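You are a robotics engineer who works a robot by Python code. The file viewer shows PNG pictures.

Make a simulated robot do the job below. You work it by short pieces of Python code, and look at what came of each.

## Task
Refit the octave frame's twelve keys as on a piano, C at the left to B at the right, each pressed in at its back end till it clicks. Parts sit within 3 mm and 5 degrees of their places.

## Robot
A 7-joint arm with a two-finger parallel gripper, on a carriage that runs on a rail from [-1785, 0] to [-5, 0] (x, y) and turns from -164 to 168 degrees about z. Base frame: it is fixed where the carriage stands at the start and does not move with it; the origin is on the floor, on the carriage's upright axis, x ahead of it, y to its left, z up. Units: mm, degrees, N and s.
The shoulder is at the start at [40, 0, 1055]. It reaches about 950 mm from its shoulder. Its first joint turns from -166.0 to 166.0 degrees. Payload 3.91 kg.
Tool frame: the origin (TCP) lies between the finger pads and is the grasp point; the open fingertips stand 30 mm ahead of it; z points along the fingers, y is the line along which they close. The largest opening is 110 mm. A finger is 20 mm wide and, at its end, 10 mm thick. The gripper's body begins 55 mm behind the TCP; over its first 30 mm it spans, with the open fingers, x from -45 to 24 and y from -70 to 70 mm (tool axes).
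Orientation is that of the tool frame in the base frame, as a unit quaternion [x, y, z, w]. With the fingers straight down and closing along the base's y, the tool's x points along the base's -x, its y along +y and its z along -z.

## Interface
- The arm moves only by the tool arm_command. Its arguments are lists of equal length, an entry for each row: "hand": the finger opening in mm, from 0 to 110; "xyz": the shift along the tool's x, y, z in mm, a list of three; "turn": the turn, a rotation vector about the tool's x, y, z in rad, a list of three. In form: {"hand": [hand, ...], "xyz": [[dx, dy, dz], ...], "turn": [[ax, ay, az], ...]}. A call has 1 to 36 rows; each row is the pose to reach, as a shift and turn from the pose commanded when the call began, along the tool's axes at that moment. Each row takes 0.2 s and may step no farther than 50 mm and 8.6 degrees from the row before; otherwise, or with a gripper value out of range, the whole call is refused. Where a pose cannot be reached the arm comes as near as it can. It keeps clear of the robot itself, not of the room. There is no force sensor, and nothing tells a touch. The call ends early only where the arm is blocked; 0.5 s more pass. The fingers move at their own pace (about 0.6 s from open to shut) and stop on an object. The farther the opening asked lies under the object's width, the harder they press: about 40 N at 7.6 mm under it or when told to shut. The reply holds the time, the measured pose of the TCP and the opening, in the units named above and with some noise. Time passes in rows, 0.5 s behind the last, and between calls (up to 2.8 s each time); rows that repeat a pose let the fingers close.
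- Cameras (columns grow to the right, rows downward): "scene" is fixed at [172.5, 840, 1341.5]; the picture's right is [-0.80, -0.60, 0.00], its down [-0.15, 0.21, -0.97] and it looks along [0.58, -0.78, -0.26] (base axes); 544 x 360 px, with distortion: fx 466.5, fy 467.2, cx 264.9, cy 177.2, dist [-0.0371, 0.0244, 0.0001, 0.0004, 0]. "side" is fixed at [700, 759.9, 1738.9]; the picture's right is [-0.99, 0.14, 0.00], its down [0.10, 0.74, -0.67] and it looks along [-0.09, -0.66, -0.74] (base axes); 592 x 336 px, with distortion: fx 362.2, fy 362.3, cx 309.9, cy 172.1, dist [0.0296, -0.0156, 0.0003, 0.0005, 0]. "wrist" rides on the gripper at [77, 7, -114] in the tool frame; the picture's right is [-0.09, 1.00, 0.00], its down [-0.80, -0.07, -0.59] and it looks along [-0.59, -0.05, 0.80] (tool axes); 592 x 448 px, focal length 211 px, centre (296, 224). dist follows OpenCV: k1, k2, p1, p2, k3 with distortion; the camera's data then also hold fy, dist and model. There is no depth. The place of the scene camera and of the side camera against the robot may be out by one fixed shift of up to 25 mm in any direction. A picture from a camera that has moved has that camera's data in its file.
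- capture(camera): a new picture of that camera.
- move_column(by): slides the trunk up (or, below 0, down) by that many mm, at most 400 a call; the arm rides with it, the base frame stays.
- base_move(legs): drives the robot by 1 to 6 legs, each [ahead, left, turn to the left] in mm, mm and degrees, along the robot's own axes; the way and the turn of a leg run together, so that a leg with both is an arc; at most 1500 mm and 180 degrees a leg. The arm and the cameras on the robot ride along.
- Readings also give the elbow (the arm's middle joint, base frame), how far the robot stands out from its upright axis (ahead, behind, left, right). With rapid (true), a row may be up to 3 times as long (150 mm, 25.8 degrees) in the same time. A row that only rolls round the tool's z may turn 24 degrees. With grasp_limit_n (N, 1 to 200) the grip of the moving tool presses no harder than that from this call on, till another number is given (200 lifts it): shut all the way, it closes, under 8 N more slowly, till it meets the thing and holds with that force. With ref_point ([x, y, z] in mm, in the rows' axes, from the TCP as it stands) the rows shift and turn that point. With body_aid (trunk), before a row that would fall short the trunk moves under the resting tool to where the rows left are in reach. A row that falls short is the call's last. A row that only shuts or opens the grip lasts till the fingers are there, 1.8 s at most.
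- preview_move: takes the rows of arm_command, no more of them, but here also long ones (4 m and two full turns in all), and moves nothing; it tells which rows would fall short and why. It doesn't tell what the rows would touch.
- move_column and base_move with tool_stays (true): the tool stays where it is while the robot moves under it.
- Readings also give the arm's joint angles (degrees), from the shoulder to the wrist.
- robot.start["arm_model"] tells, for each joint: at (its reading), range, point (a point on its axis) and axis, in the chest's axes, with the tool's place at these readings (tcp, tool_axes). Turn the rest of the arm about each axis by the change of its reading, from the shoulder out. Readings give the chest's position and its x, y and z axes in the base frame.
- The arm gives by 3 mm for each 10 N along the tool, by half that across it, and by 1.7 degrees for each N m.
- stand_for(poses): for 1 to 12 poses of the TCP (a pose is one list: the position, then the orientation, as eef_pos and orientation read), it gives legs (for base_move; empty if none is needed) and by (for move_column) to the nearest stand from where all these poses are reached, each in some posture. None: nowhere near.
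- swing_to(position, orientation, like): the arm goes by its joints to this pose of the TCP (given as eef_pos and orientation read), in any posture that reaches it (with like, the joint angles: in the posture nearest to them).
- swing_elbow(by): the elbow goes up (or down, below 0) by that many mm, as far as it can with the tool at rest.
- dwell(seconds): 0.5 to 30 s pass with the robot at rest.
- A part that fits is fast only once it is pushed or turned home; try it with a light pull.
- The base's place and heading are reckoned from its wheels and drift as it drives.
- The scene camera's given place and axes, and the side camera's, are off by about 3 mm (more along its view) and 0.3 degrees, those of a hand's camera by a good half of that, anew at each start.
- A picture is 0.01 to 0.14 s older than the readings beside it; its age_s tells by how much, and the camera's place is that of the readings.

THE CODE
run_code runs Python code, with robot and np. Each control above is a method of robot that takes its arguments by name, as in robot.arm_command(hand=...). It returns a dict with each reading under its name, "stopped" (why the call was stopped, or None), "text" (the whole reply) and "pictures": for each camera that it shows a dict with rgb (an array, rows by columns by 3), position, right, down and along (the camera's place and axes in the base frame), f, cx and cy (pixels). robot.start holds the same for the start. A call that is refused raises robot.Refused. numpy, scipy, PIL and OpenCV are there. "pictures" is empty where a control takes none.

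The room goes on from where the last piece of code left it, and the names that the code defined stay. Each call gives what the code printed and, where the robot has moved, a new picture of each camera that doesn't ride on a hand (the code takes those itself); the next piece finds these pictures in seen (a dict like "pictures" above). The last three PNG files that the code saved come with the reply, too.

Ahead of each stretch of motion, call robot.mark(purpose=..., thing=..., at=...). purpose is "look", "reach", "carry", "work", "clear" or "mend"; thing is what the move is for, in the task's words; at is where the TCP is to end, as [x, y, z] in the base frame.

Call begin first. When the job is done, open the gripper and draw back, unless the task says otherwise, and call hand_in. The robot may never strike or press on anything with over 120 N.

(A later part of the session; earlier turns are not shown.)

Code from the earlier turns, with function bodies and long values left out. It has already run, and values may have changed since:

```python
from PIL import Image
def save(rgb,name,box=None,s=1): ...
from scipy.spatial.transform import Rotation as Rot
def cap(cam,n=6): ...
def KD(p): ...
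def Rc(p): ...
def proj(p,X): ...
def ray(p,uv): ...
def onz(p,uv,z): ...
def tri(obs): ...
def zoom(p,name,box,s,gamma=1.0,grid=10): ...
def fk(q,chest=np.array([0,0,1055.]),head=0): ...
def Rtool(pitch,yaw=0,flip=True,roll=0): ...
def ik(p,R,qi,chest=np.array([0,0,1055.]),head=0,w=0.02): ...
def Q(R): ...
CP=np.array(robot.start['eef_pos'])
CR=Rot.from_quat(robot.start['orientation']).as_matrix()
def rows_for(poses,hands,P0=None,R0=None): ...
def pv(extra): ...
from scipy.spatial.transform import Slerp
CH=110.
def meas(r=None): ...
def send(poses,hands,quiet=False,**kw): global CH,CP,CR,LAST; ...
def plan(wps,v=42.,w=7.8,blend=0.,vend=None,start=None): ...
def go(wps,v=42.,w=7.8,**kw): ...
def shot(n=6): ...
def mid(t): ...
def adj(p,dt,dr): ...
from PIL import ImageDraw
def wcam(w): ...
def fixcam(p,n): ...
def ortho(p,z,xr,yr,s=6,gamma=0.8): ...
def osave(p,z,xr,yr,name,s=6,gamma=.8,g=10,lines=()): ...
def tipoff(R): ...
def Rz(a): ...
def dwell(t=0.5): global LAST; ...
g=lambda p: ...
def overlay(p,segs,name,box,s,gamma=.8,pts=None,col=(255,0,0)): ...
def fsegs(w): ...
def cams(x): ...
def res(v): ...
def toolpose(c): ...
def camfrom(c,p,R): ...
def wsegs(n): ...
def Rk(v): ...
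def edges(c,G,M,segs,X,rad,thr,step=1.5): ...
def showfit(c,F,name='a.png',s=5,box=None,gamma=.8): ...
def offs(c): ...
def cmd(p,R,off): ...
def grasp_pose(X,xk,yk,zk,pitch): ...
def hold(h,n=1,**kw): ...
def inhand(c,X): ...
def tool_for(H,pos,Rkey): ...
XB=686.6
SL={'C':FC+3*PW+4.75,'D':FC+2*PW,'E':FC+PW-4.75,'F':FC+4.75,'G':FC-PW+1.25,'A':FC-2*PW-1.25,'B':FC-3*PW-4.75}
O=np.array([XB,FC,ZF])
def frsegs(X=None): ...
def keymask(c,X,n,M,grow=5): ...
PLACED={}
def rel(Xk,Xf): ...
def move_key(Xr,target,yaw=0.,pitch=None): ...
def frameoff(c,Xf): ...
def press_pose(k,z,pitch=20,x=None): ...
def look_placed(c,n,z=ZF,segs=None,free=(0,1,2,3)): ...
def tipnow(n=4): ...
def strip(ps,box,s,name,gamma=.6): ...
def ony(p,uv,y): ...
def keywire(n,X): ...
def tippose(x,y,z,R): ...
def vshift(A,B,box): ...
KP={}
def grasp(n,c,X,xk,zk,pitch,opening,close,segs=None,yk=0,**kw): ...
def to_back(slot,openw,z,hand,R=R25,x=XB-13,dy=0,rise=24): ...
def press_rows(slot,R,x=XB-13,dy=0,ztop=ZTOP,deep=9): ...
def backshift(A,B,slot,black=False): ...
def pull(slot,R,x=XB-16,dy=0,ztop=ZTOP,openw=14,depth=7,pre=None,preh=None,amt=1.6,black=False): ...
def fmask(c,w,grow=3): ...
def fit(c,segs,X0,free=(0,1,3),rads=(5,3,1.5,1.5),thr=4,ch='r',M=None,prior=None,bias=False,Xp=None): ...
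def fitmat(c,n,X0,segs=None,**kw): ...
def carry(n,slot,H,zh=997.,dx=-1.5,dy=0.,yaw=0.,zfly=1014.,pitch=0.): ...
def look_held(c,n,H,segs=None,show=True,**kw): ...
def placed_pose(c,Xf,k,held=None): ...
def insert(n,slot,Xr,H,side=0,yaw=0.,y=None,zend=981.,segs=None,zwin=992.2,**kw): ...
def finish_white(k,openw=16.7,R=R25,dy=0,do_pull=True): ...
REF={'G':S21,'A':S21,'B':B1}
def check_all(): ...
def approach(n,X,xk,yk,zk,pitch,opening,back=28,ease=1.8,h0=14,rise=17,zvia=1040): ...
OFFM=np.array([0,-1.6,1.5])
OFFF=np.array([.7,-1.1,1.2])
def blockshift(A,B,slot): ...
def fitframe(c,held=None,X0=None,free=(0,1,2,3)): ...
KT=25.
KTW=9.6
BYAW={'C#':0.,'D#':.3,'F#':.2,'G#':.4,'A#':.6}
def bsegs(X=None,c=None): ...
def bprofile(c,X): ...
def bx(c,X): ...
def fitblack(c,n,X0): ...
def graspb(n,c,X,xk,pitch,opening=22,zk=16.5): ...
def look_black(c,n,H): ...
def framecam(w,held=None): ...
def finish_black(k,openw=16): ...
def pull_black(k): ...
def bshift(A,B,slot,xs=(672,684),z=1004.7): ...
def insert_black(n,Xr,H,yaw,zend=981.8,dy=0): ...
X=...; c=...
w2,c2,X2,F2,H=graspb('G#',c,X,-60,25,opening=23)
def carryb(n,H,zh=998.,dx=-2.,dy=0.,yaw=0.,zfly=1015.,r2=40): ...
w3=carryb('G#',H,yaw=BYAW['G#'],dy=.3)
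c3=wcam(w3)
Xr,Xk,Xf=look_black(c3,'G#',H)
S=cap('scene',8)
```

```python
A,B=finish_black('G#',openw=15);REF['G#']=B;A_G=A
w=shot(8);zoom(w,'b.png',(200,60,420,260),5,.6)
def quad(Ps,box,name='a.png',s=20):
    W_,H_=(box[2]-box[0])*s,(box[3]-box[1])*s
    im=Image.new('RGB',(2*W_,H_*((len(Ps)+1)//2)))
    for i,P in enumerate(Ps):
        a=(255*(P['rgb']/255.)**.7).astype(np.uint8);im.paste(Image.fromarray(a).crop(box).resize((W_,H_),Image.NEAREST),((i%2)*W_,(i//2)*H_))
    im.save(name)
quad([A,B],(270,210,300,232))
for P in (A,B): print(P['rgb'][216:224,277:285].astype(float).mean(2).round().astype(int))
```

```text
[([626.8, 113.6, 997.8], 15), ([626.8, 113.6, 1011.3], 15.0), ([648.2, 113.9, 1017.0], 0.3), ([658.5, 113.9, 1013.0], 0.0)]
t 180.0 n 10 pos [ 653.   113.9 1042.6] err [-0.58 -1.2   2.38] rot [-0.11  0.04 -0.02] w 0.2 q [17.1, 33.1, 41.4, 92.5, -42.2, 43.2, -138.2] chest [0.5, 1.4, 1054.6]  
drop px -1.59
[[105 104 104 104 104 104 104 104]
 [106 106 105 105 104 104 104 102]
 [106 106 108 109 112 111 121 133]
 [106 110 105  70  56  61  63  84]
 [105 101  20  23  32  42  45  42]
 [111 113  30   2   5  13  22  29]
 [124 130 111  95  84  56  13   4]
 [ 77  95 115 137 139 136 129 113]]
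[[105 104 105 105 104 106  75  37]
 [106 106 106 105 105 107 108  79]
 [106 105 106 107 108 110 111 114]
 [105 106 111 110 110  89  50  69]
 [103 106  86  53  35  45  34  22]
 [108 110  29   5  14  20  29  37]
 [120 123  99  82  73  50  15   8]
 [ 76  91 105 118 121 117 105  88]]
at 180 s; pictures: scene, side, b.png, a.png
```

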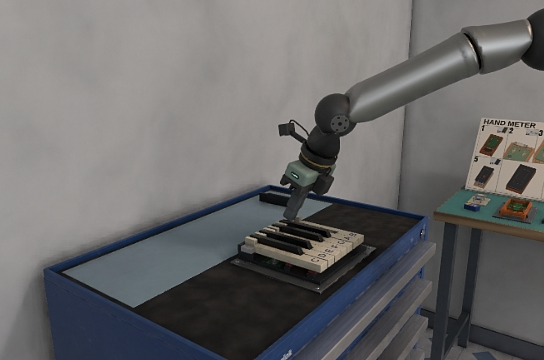

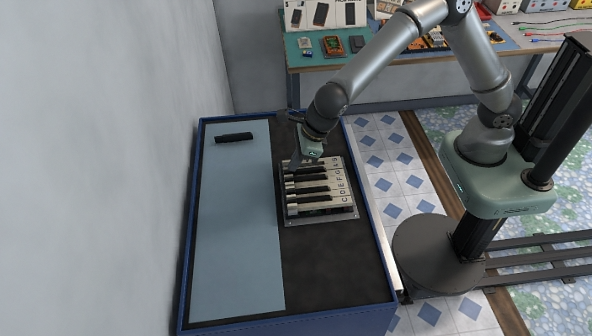

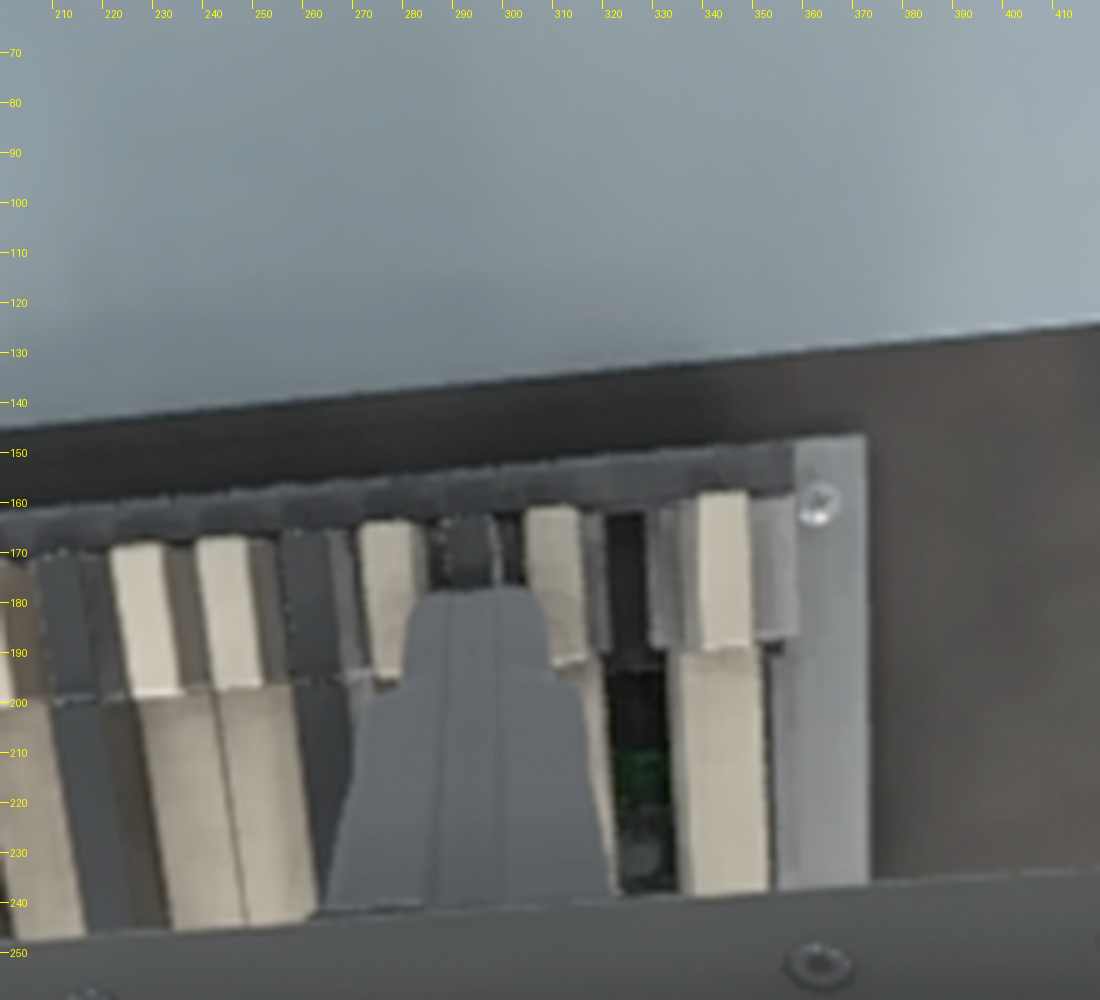

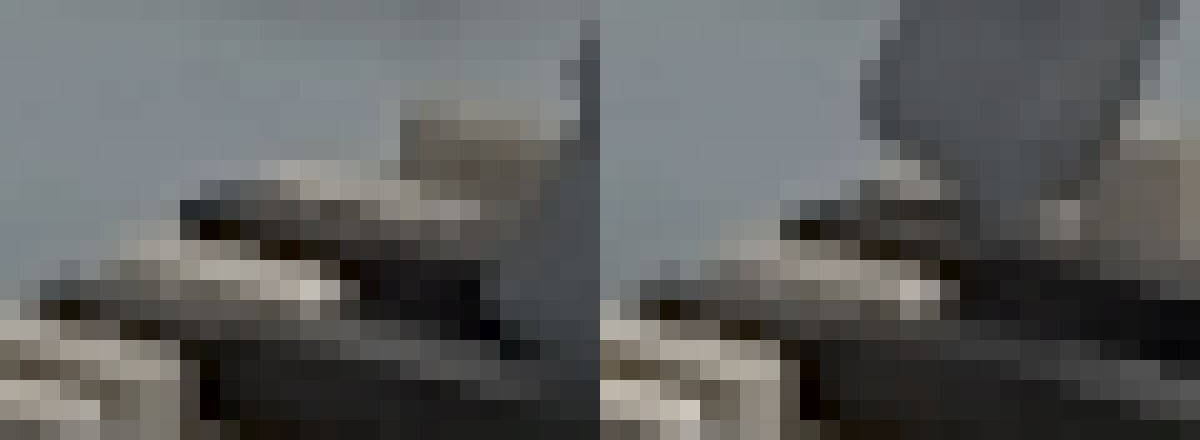

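```python
PA,PB=pull_black('G#')
for P in (PA,PB): print(P['rgb'][216:224,277:285].astype(float).mean(2).round().astype(int))
w=shot(8);zoom(w,'a.png',(200,60,420,260),5,.6)
```

```text
t 181.7 n 4 pos [ 638.1  113.9 1030.2] err [ 1.02 -1.2   1.48] rot [-0.09  0.04 -0.14] w 10.2 q [17.3, 31.5, 40.8, 96.8, -42.9, 40.5, -136.0] chest [0.5, 1.4, 1054.7]  
PULL G# hand rose 0.1 of 1.6 key shift px 0.01 w 10.2
[[104 104 104 104 105 105 104 105]
 [105 106 106 105 104 105 105 103]
 [105 105 105 107 107 108 112 117]
 [105 106 110 109 109  93  62  89]
 [104 106  86  54  37  46  35  17]
 [110 111  29   6  14  20  29  39]
 [124 128 101  83  75  51  16   9]
 [ 76  91 105 121 124 122 112  93]]
[[104 105 104 104 104 104 104 104]
 [105 105 105 106 104 105 104 103]
 [106 105 105 106 107 107 112 117]
 [105 107 110 109 109  93  62  89]
 [104 106  86  53  38  46  35  17]
 [110 112  30   6  14  20  30  41]
 [126 129 101  84  74  51  15  10]
 [ 77  92 106 121 123 122 112  94]]
at 182 s; pictures: scene, side, a.png
```

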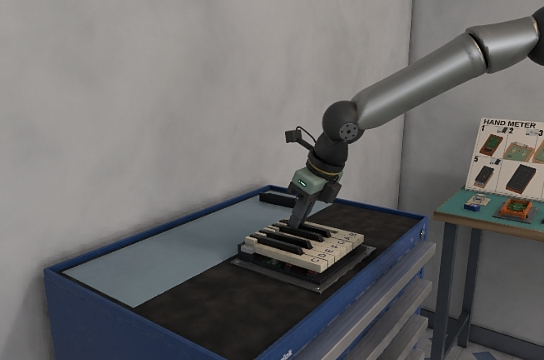

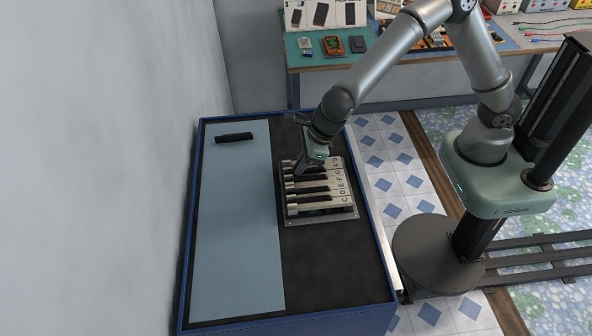

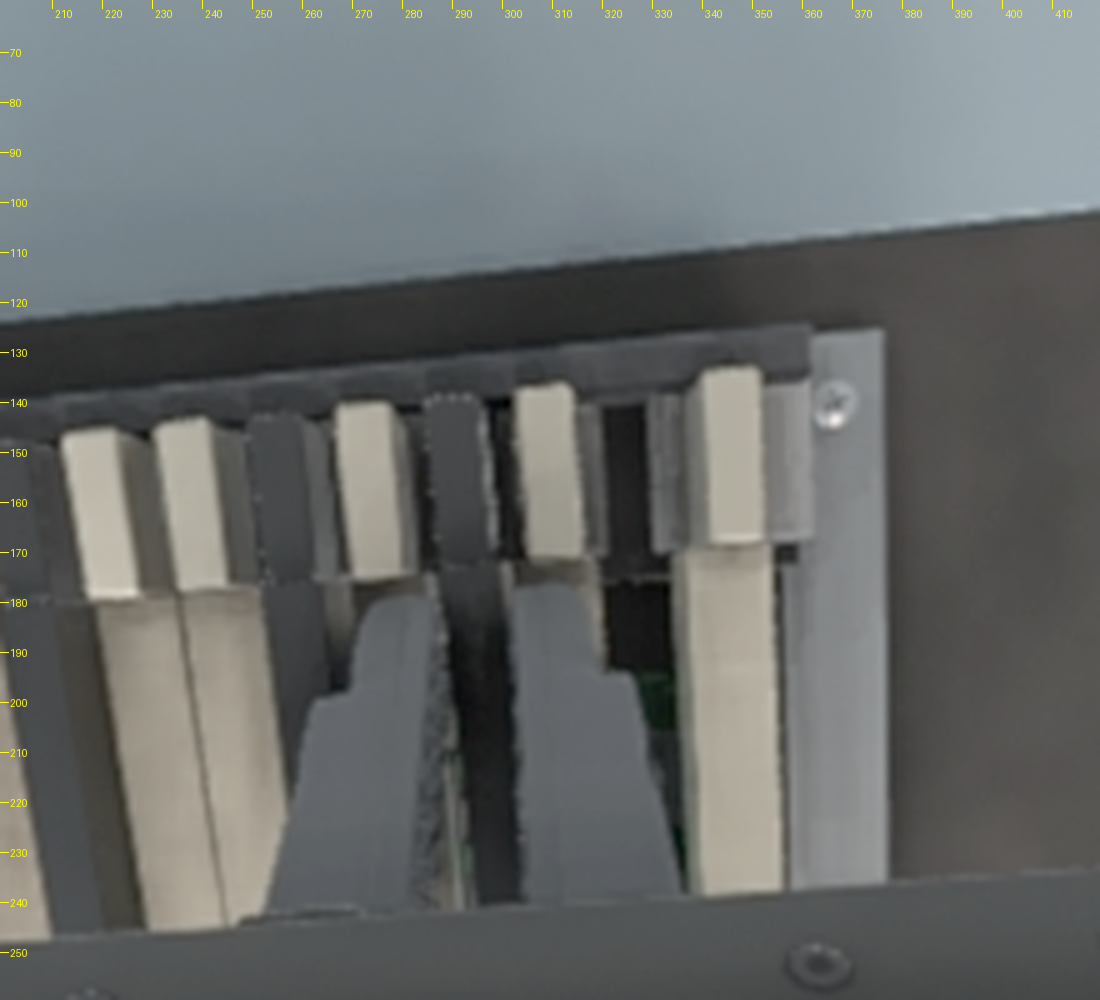

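```python
PLACED['G#']=np.array([685.4,114.4,981,0,0,0]);REF['G#']=PB
print([ (j['range']) for j in robot.start['arm_model']['joints']] if 'joints' in robot.start['arm_model'] else robot.start['arm_model'])
X0=KP['K5'].copy()
w=approach('black key for A#',X0,-60,0,16.5,25,23,h0=16,rise=19)
if w is not None:
    c=wcam(w);X0c=X0.copy();X0c[:3]+=offs(c)[0]-OFFM
    X,F=fitblack(c,'K5',X0c)
    showfit(c,F,'a.png',box=(200,40,400,260),gamma=.6)
    print(offs(c)[0]);Sx=cap('scene',10);S_afterG=Sx;print(Sx['rgb'][216:224,277:285].astype(float).mean(2).round().astype(int));zoom(Sx,'c.png',(245,190,345,270),10,.7)
```

```text
{'at': [16.87, 1.0, 4.55, 85.65, -0.08, 93.34, -12.31], 'range': [[-164.0, 164.0], [-84.0, 118.0], [-147.0, 147.0], [2.0, 147.0], [-164.0, 164.0], [-115.0, 115.0], [-172.0, 172.0]], 'point': [[40.0, 0.0, -160.0], [40.0, 0.0, 0.0], [41.9, -0.6, 114.0], [83.3, -10.0, 379.3], [193.5, -34.1, 423.7], [432.2, -86.3, 438.0], [432.2, -86.3, 368.0]], 'axis': [[0.0, 0.0, -1.0], [0.2901, 0.957, 0.0], [0.0168, -0.0051, 0.9998], [0.2133, 0.977, 0.0014], [0.9753, -0.213, 0.0584], [0.2134, 0.977, -0.0001], [0.0001, -0.0001, -1.0]], 'slides': [False, False, False, False, False, False, False], 'tcp': [432.2, -86.3, 233.0], 'tool_axes': [[-1.0, 0.0001, -0.0001], [0.0001, 1.0, -0.0001], [0.0001, -0.0001, -1.0]]}
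t 185.8 n 13 pos [ 803.8  -76.5 1032.6] err [ 0.9  -1.47  1.31] rot [-0.09  0.15 -0.02] w 22.4 q [23.7, 57.5, 43.3, 50.6, -39.0, 57.7, -172.3] chest [0.5, 1.3, 1054.7]  
  back edge 0.3 41.2 glint 0.3 8.7
K5 [879.62 -74.77 960.21   2.58   0.     0.  ] -0.32 {0: (0.09, 52), 1: (-0.09, 12), 2: (0.11, 52), 3: (-0.28, 12)}
[ 1.02 -2.23  1.91]
[[ 85  84  84  82  83  83  82  81]
 [ 86  86  84  83  83  81  78  75]
 [ 89  88  87  85  85  81 118 155]
 [ 89  90  91  87  86  82  86 126]
 [ 86  88  69  45  30  39  40  31]
 [112 109  37   7  11  16  19  23]
 [158 158 137 115 100  66  19   9]
 [ 80 103 143 168 168 163 154 137]]
at 186 s; pictures: scene, side, a.png, c.png
```

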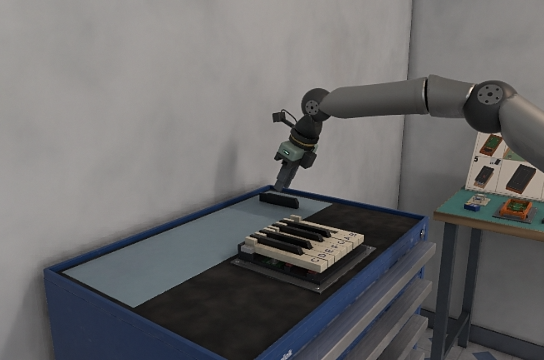

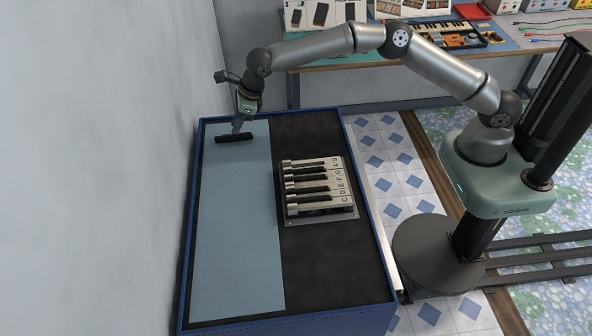

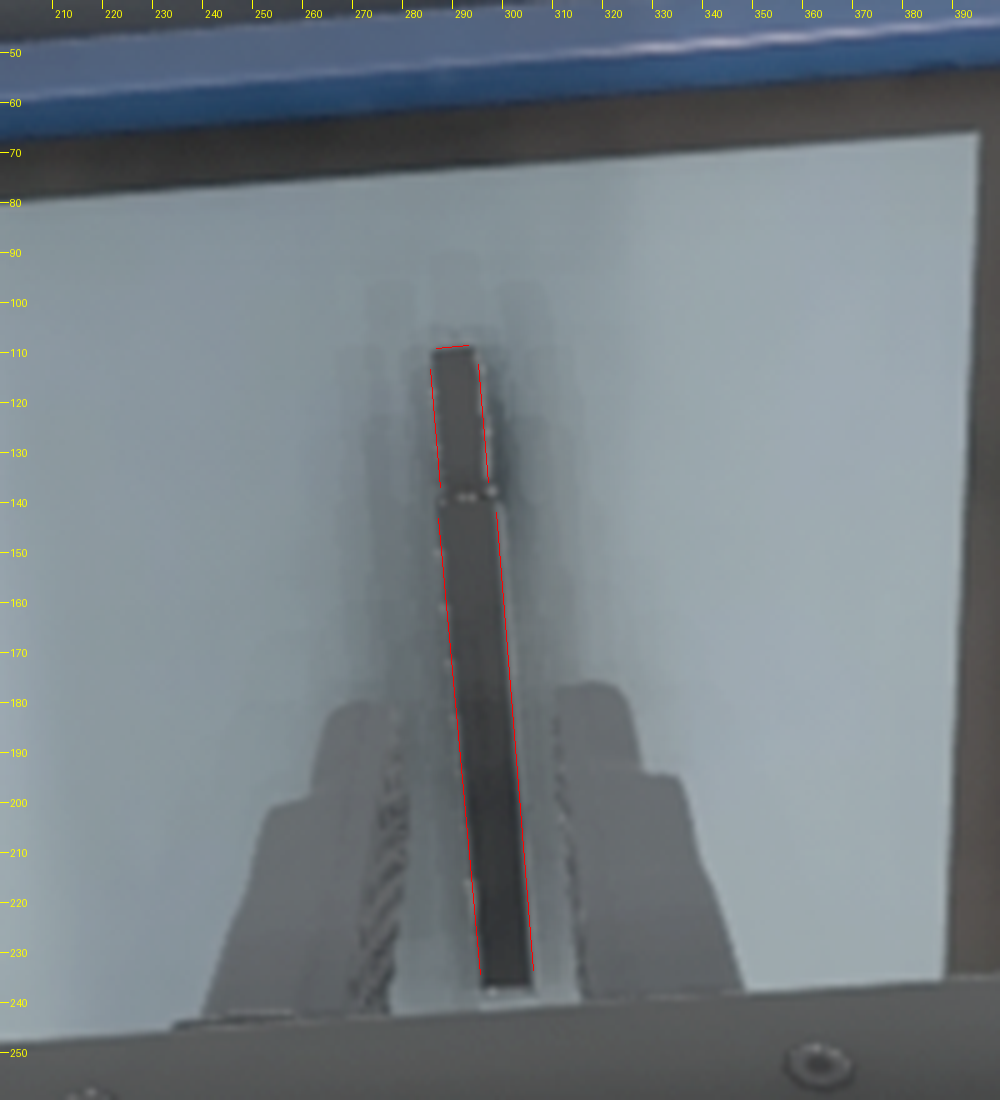

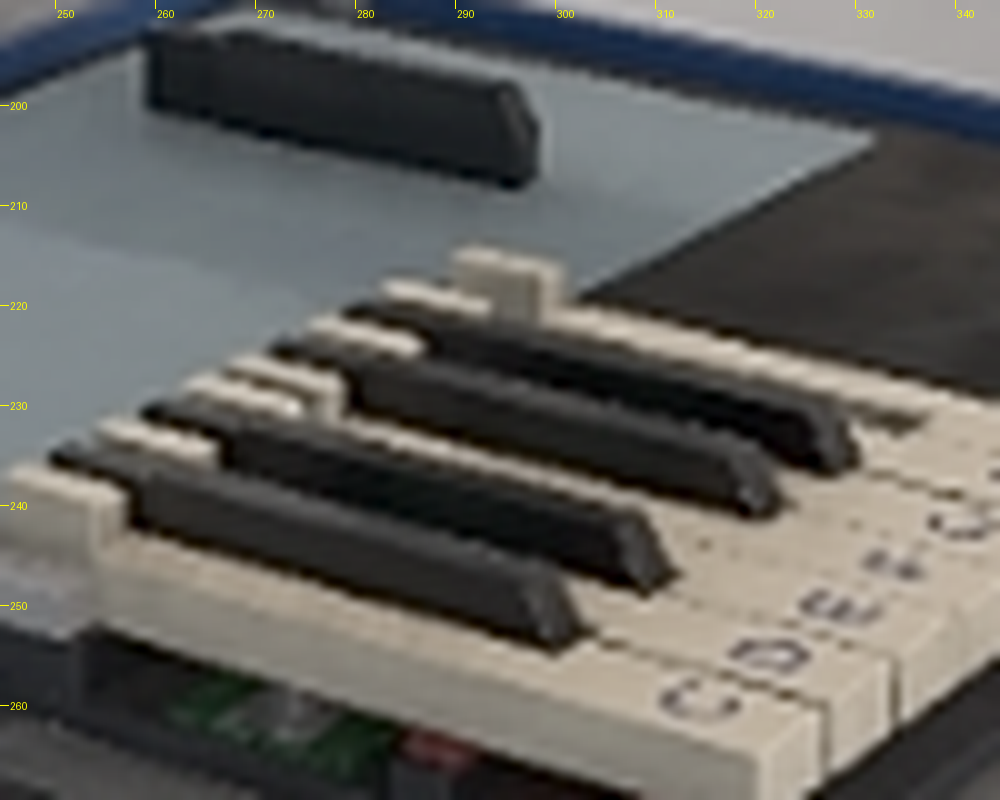

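```python
Pg,Rg=cmd(*grasp_pose(X,-60,0,16.5,25),offs(c))
t=robot.preview_move(**rows_for([((CP+Pg)/2,Rg),(Pg,Rg),(Pg+[0,0,18],Rg)],[23,23,23]))['text'];print(t)
if 'every row' in t:
    w2,c2,X2,F2,H=graspb('A#',c,X,-60,25,opening=23)
    showfit(c2,F2,'a.png',box=(200,40,400,260),gamma=.6);print(H[0])
```

```text
every row is in reach
lateral fix [ 0.43 -0.91  0.18]
t 187.4 n 5 pos [ 816.   -77.5 1008.7] err [ 0.95 -2.09  2.48] rot [-0.13 -0.04  0.05] w 9.5 q [23.2, 61.5, 45.1, 47.6, -42.0, 57.4, -172.7] chest [0.4, -0.9, 1056.2]  
  back edge 0.4 43.2 glint 0.3 4.9
A# [878.64 -75.39 961.     2.39   0.     0.  ] -0.24 {0: (0.11, 19), 1: (-0.2, 12), 2: (0.14, 11), 3: (-0.13, 12)}
tip in key frame [-60.32   0.2   16.5 ] yaw in hand 0.23303703533530443
[37.68  0.46 70.47]
at 187 s; pictures: scene, side, a.png
```

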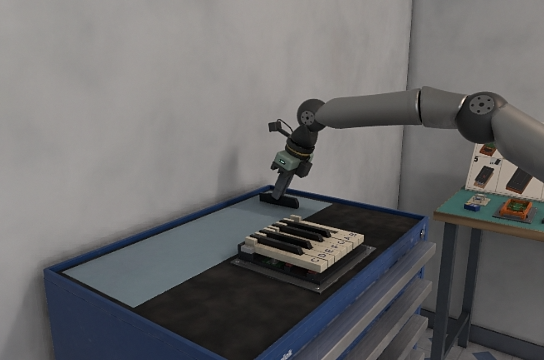

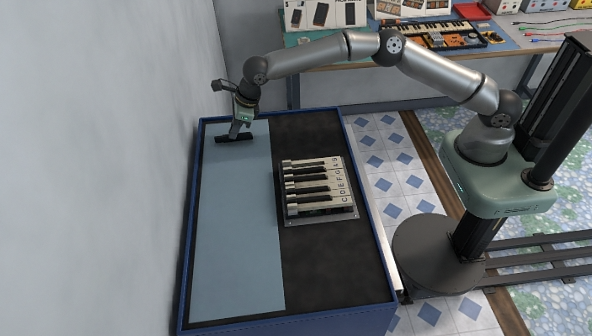

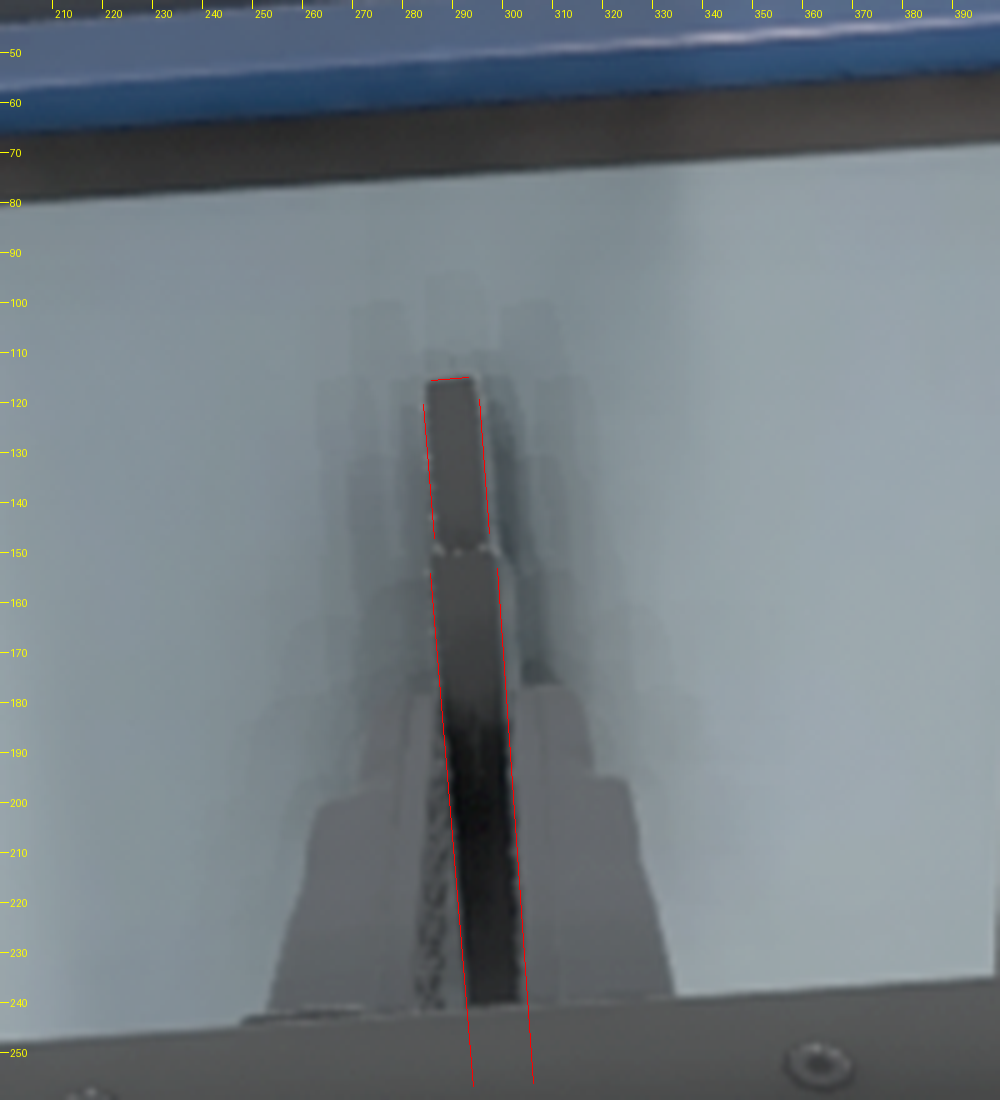

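```python
w3=carryb('A#',H,yaw=BYAW['A#'],dx=-1.5,dy=.2)
if w3 is not None:
    c3=wcam(w3);Xr,Xk,Xf=look_black(c3,'A#',H)
```

```text
t 190.1 n 11 pos [ 620.1   86.8 1046.6] err [-0.35 -1.39  1.88] rot [ 0.03 -0.16 -0.11] w 9.5 q [27.3, 29.6, 49.2, 100.7, -44.2, 40.7, -137.8] chest [0.9, 0.4, 1054.9]  
frame [ 0.49 -0.01 -1.02  0.02  0.    0.  ] off [ 0.56 -1.7   1.8 ] [ 0.08 -0.36 -0.2 ] 
 rel [685.26  86.83 999.01   0.4   -0.36   0.07] slot 87.4
at 190 s; pictures: scene, side, a.png
```

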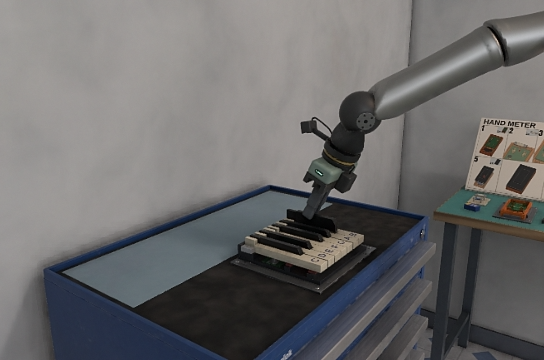

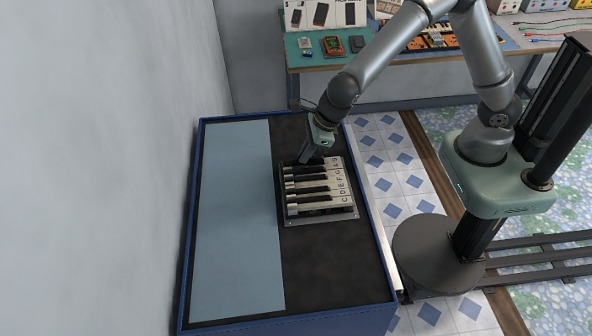

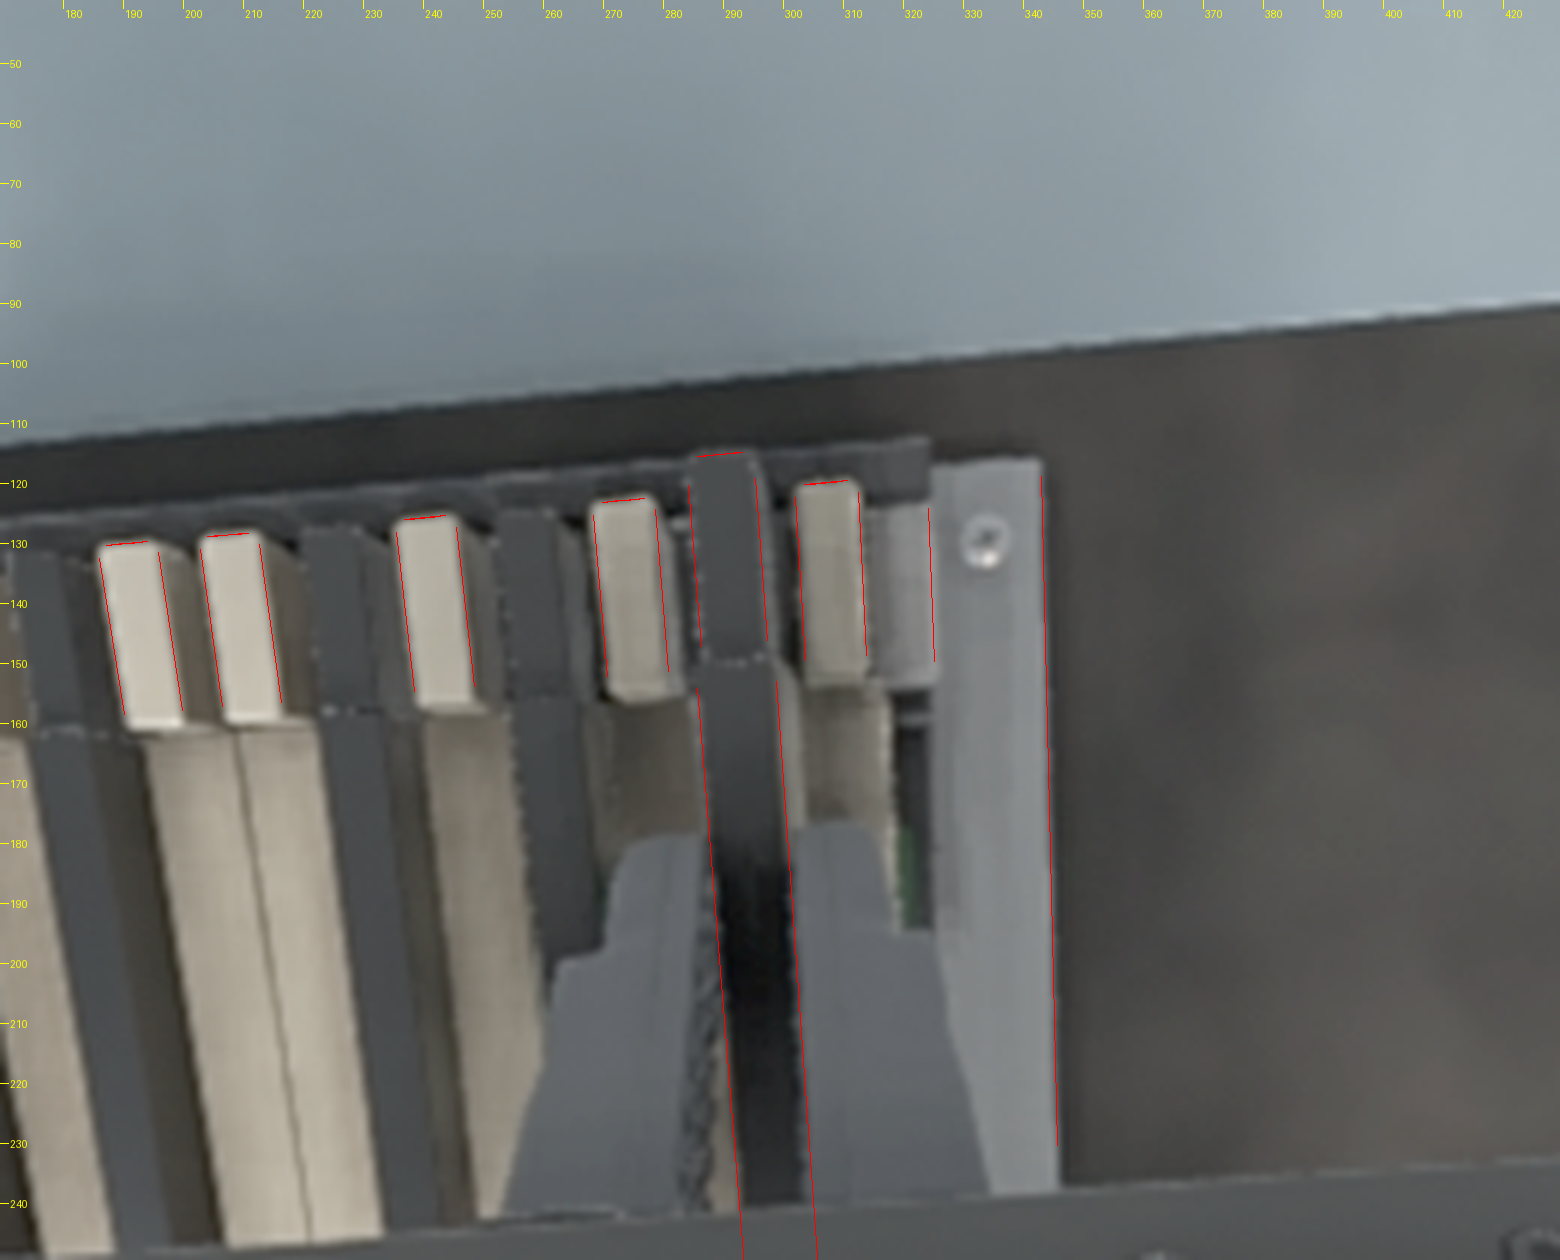

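```python
w4,c4,Xr4,Xk4,Xf4=insert_black('A#',Xr,H,BYAW['A#'],dy=-.2)
S=cap('scene',8);zoom(S,'b.png',(255,185,355,265),10,.7)
```

```text
t 191.2 n 4 pos [ 620.1   88.2 1041.9] err [-0.68 -0.13 13.98] rot [-0.46 -0.89 -0.19] w 9.6 q [26.4, 29.9, 48.5, 100.9, -45.3, 40.3, -137.0] chest [-1.4, -0.1, 1055.8]  
frame [ 0.4   0.53 -0.48  0.09  0.    0.  ] off [-0.65 -0.5  15.28] [-0.3  -1.08 -0.19] 
 rel [684.66  88.09 996.08   0.61  -0.71  -0.31] slot 87.4
at 191 s; pictures: scene, side, a.png, b.png
```

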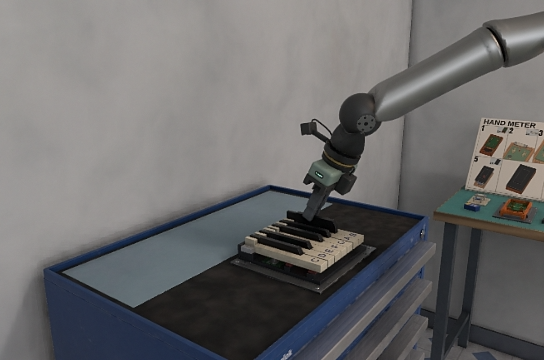

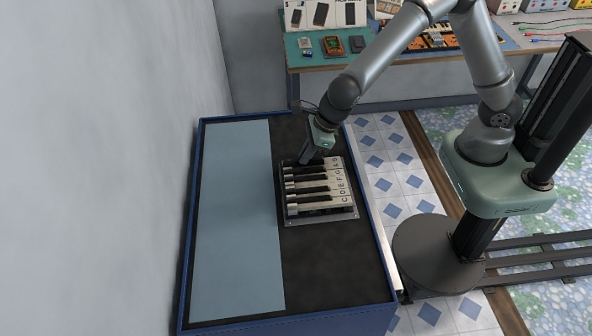

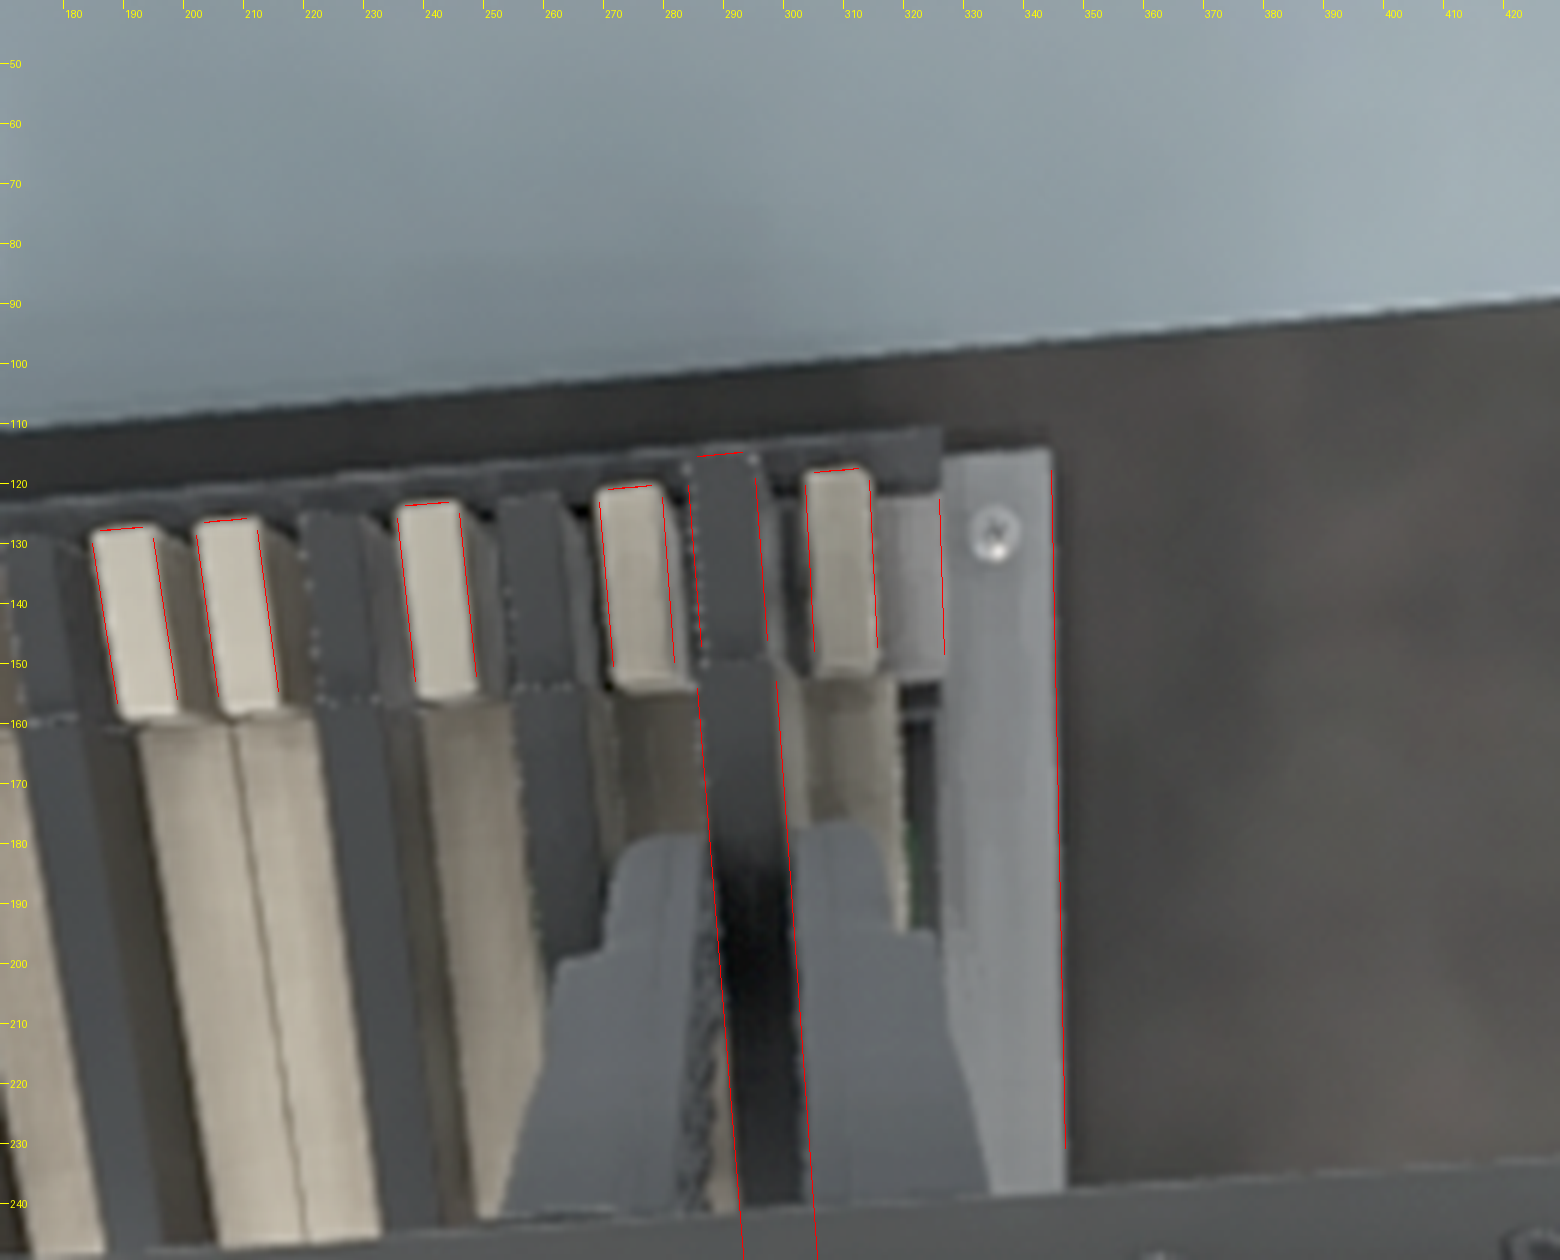

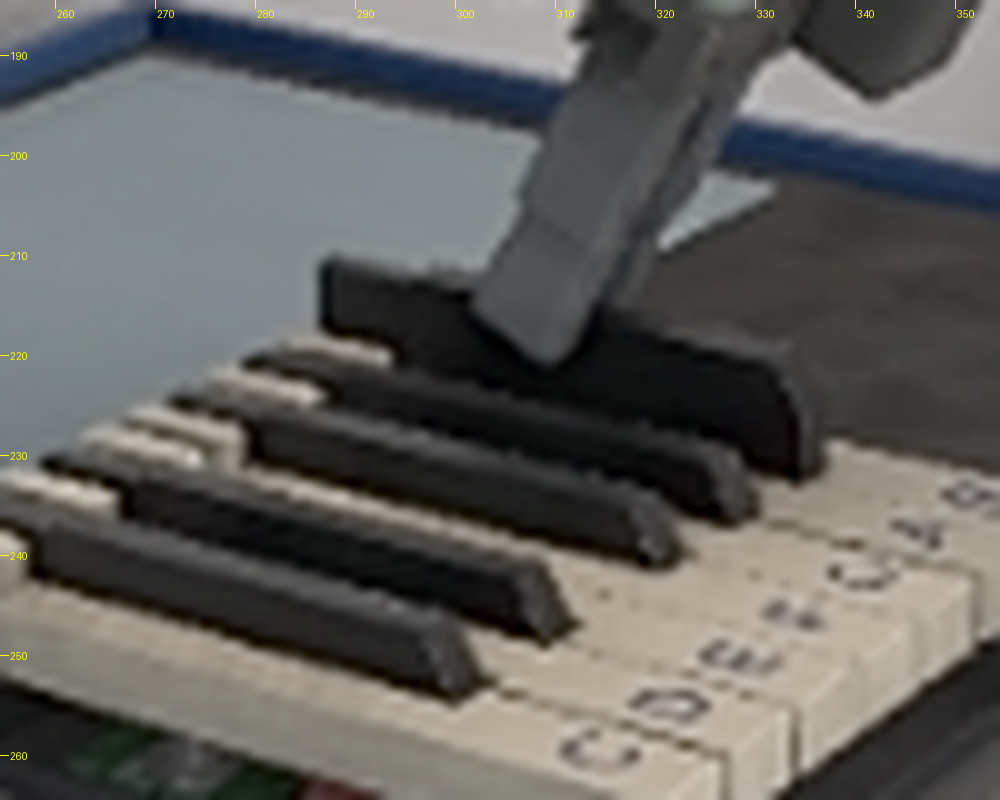

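```python
def fr2w(P,Xf): return (np.array(P,float)-O)@Rk(Xf[3:6]).T+Xf[:3]
def show_gap(c,Xk,Xf,name):
    sg=[]
    for y0,yaw,s in((100.7,.7,-1),(74.1,.6,1),(74.1,.6,-1),(100.7,.7,1)):
        sg.append(tuple(fr2w([[x,y0+s*6.55+np.radians(yaw)*(x-686),994.7] for x in(662.5,640)],Xf)))
    overlay(c,sg,name,(262,135,330,190),16,.55)
    im=Image.open(name);d=ImageDraw.Draw(im)
    for s in(1,-1):
        uv=(proj(c,[Rk(Xk[3:6])@[x,s*5.5,0]+Xk[:3] for x in(-23.3,-45)])-[262,135]+.5)*16;d.line([tuple(uv[0]),tuple(uv[1])],fill=(0,255,0))
    im.save(name)
show_gap(c3,Xk,Xf,'a.png');show_gap(c4,Xk4,Xf4,'b.png')
```

```text
at 191 s; pictures: a.png, b.png
```

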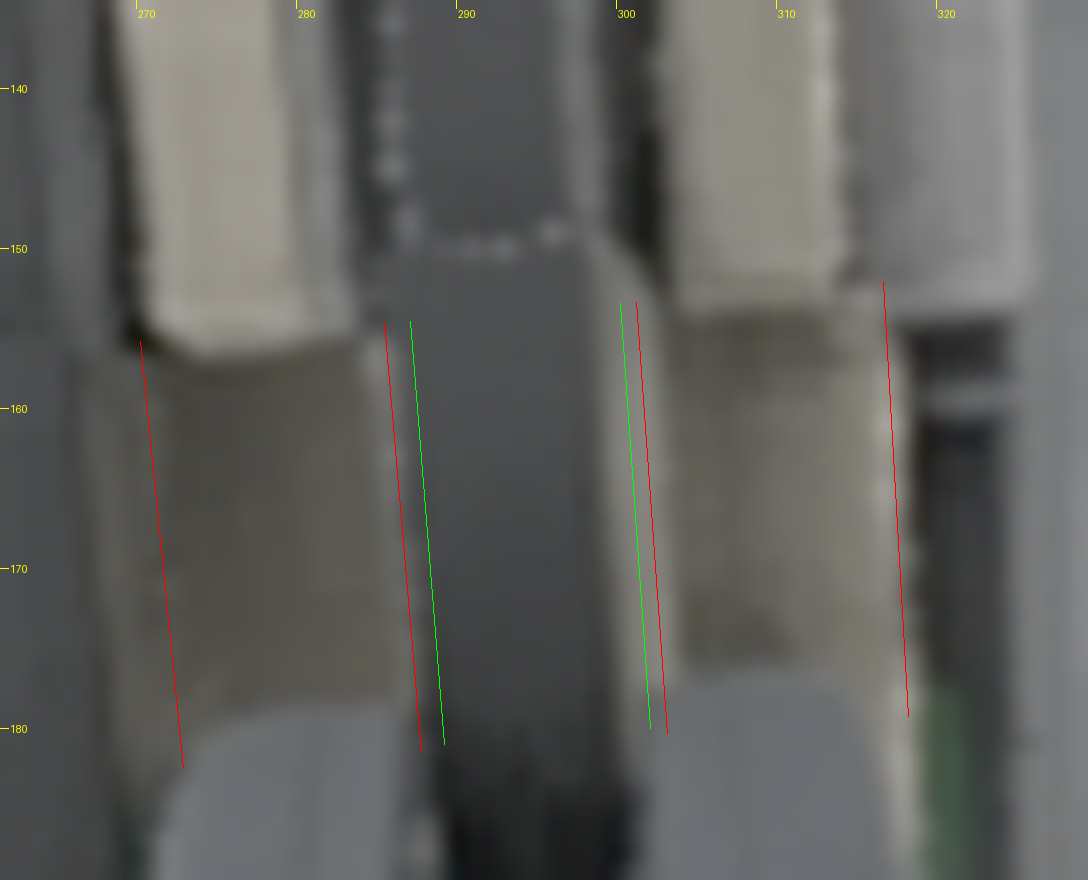

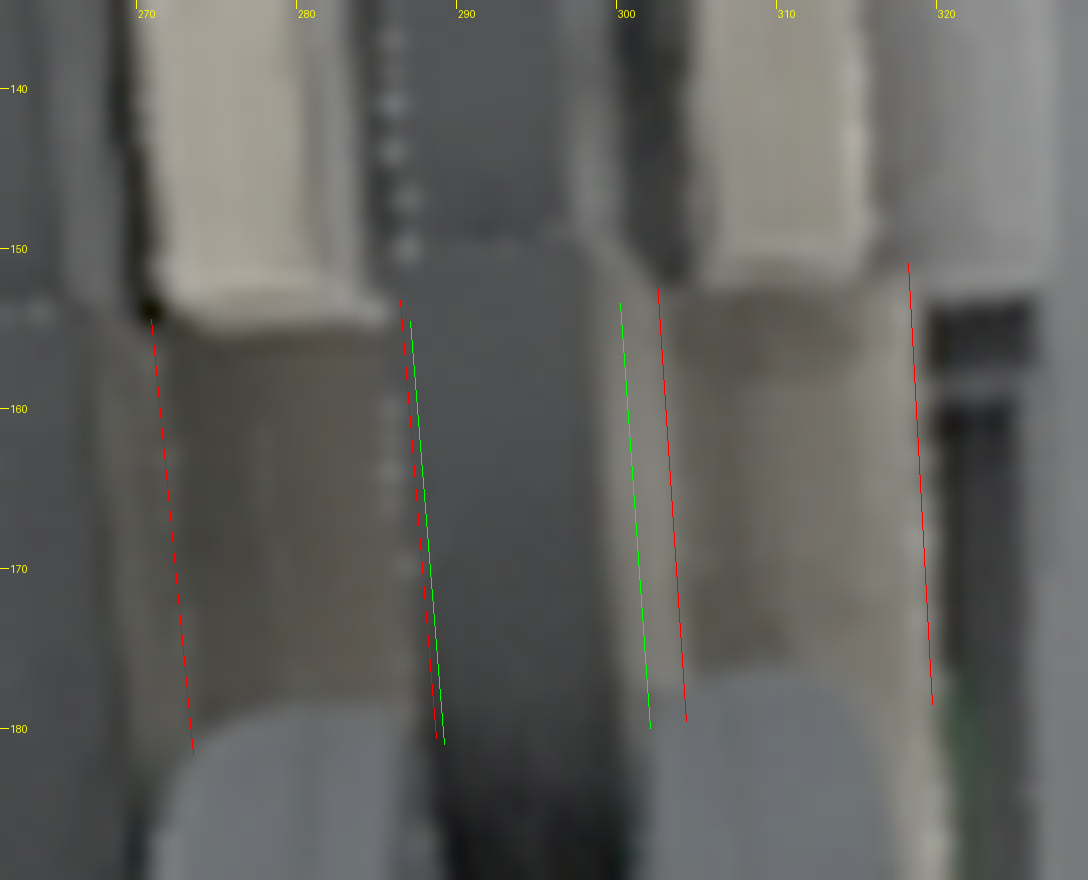

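```python
zoom(c2,'a.png',(262,135,330,190),16,.55)
im=Image.open('a.png');d=ImageDraw.Draw(im)
for s in(1,-1):
    for hw,z,col in((5.5,0,(0,255,0)),(5.5,13,(0,255,255)),(KTW/2,KT,(255,0,0))):
        uv=(proj(c2,[Rk(X2[3:6])@[x,s*hw,z]+X2[:3] for x in(-23.3,-45)])-[262,135]+.5)*16;d.line([tuple(uv[0]),tuple(uv[1])],fill=col)
im.save('a.png');print(KTW,KT)
for nm,cc in(('grip',c2),('hover',c3),('now',c4)):
    G=cc['rgb'].astype(float).mean(2)
    for v in(158,166,174): print(nm,v,G[v-1:v+2,282:310].mean(0).round().astype(int))
zoom(c4,'b.png',(270,185,325,245),16,.5)
D=cap('side',12);zoom(D,'c.png',(272,145,350,200),14,.7)
```

```text
9.6 25.0
grip 158 [50 48 47 46 41 33 32 32 32 32 31 31 31 32 31 31 31 39 54 59 57 45 42 43 44 46 51 56]
grip 166 [51 50 50 52 52 35 28 29 29 28 28 27 27 26 26 26 26 31 44 52 54 46 41 42 42 41 46 52]
grip 174 [48 46 43 44 45 40 26 23 24 24 24 24 24 24 24 23 23 23 33 51 57 56 37 29 32 32 34 38]
hover 158 [32 33 42 60 53 35 30 31 30 31 30 30 30 30 30 30 30 43 64 72 71 46 34 33 33 31 31 33]
hover 166 [36 37 37 41 48 33 25 27 27 26 26 26 25 25 26 25 23 34 58 71 74 58 44 42 42 39 42 46]
hover 174 [34 36 37 38 42 44 27 21 22 22 22 22 22 22 22 22 21 21 37 61 71 73 45 31 33 32 32 33]
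now 158 [33 34 34 35 34 31 32 32 32 32 31 31 31 31 32 31 32 44 61 65 66 56 42 36 34 33 35 39]
now 166 [33 35 35 39 44 33 28 29 29 28 28 27 27 27 27 27 26 35 58 67 70 70 55 44 39 37 39 46]
now 174 [34 35 36 38 39 35 25 23 24 24 24 24 24 24 24 24 23 23 36 56 63 65 56 37 33 33 34 35]
at 191 s; pictures: a.png, b.png, c.png
```

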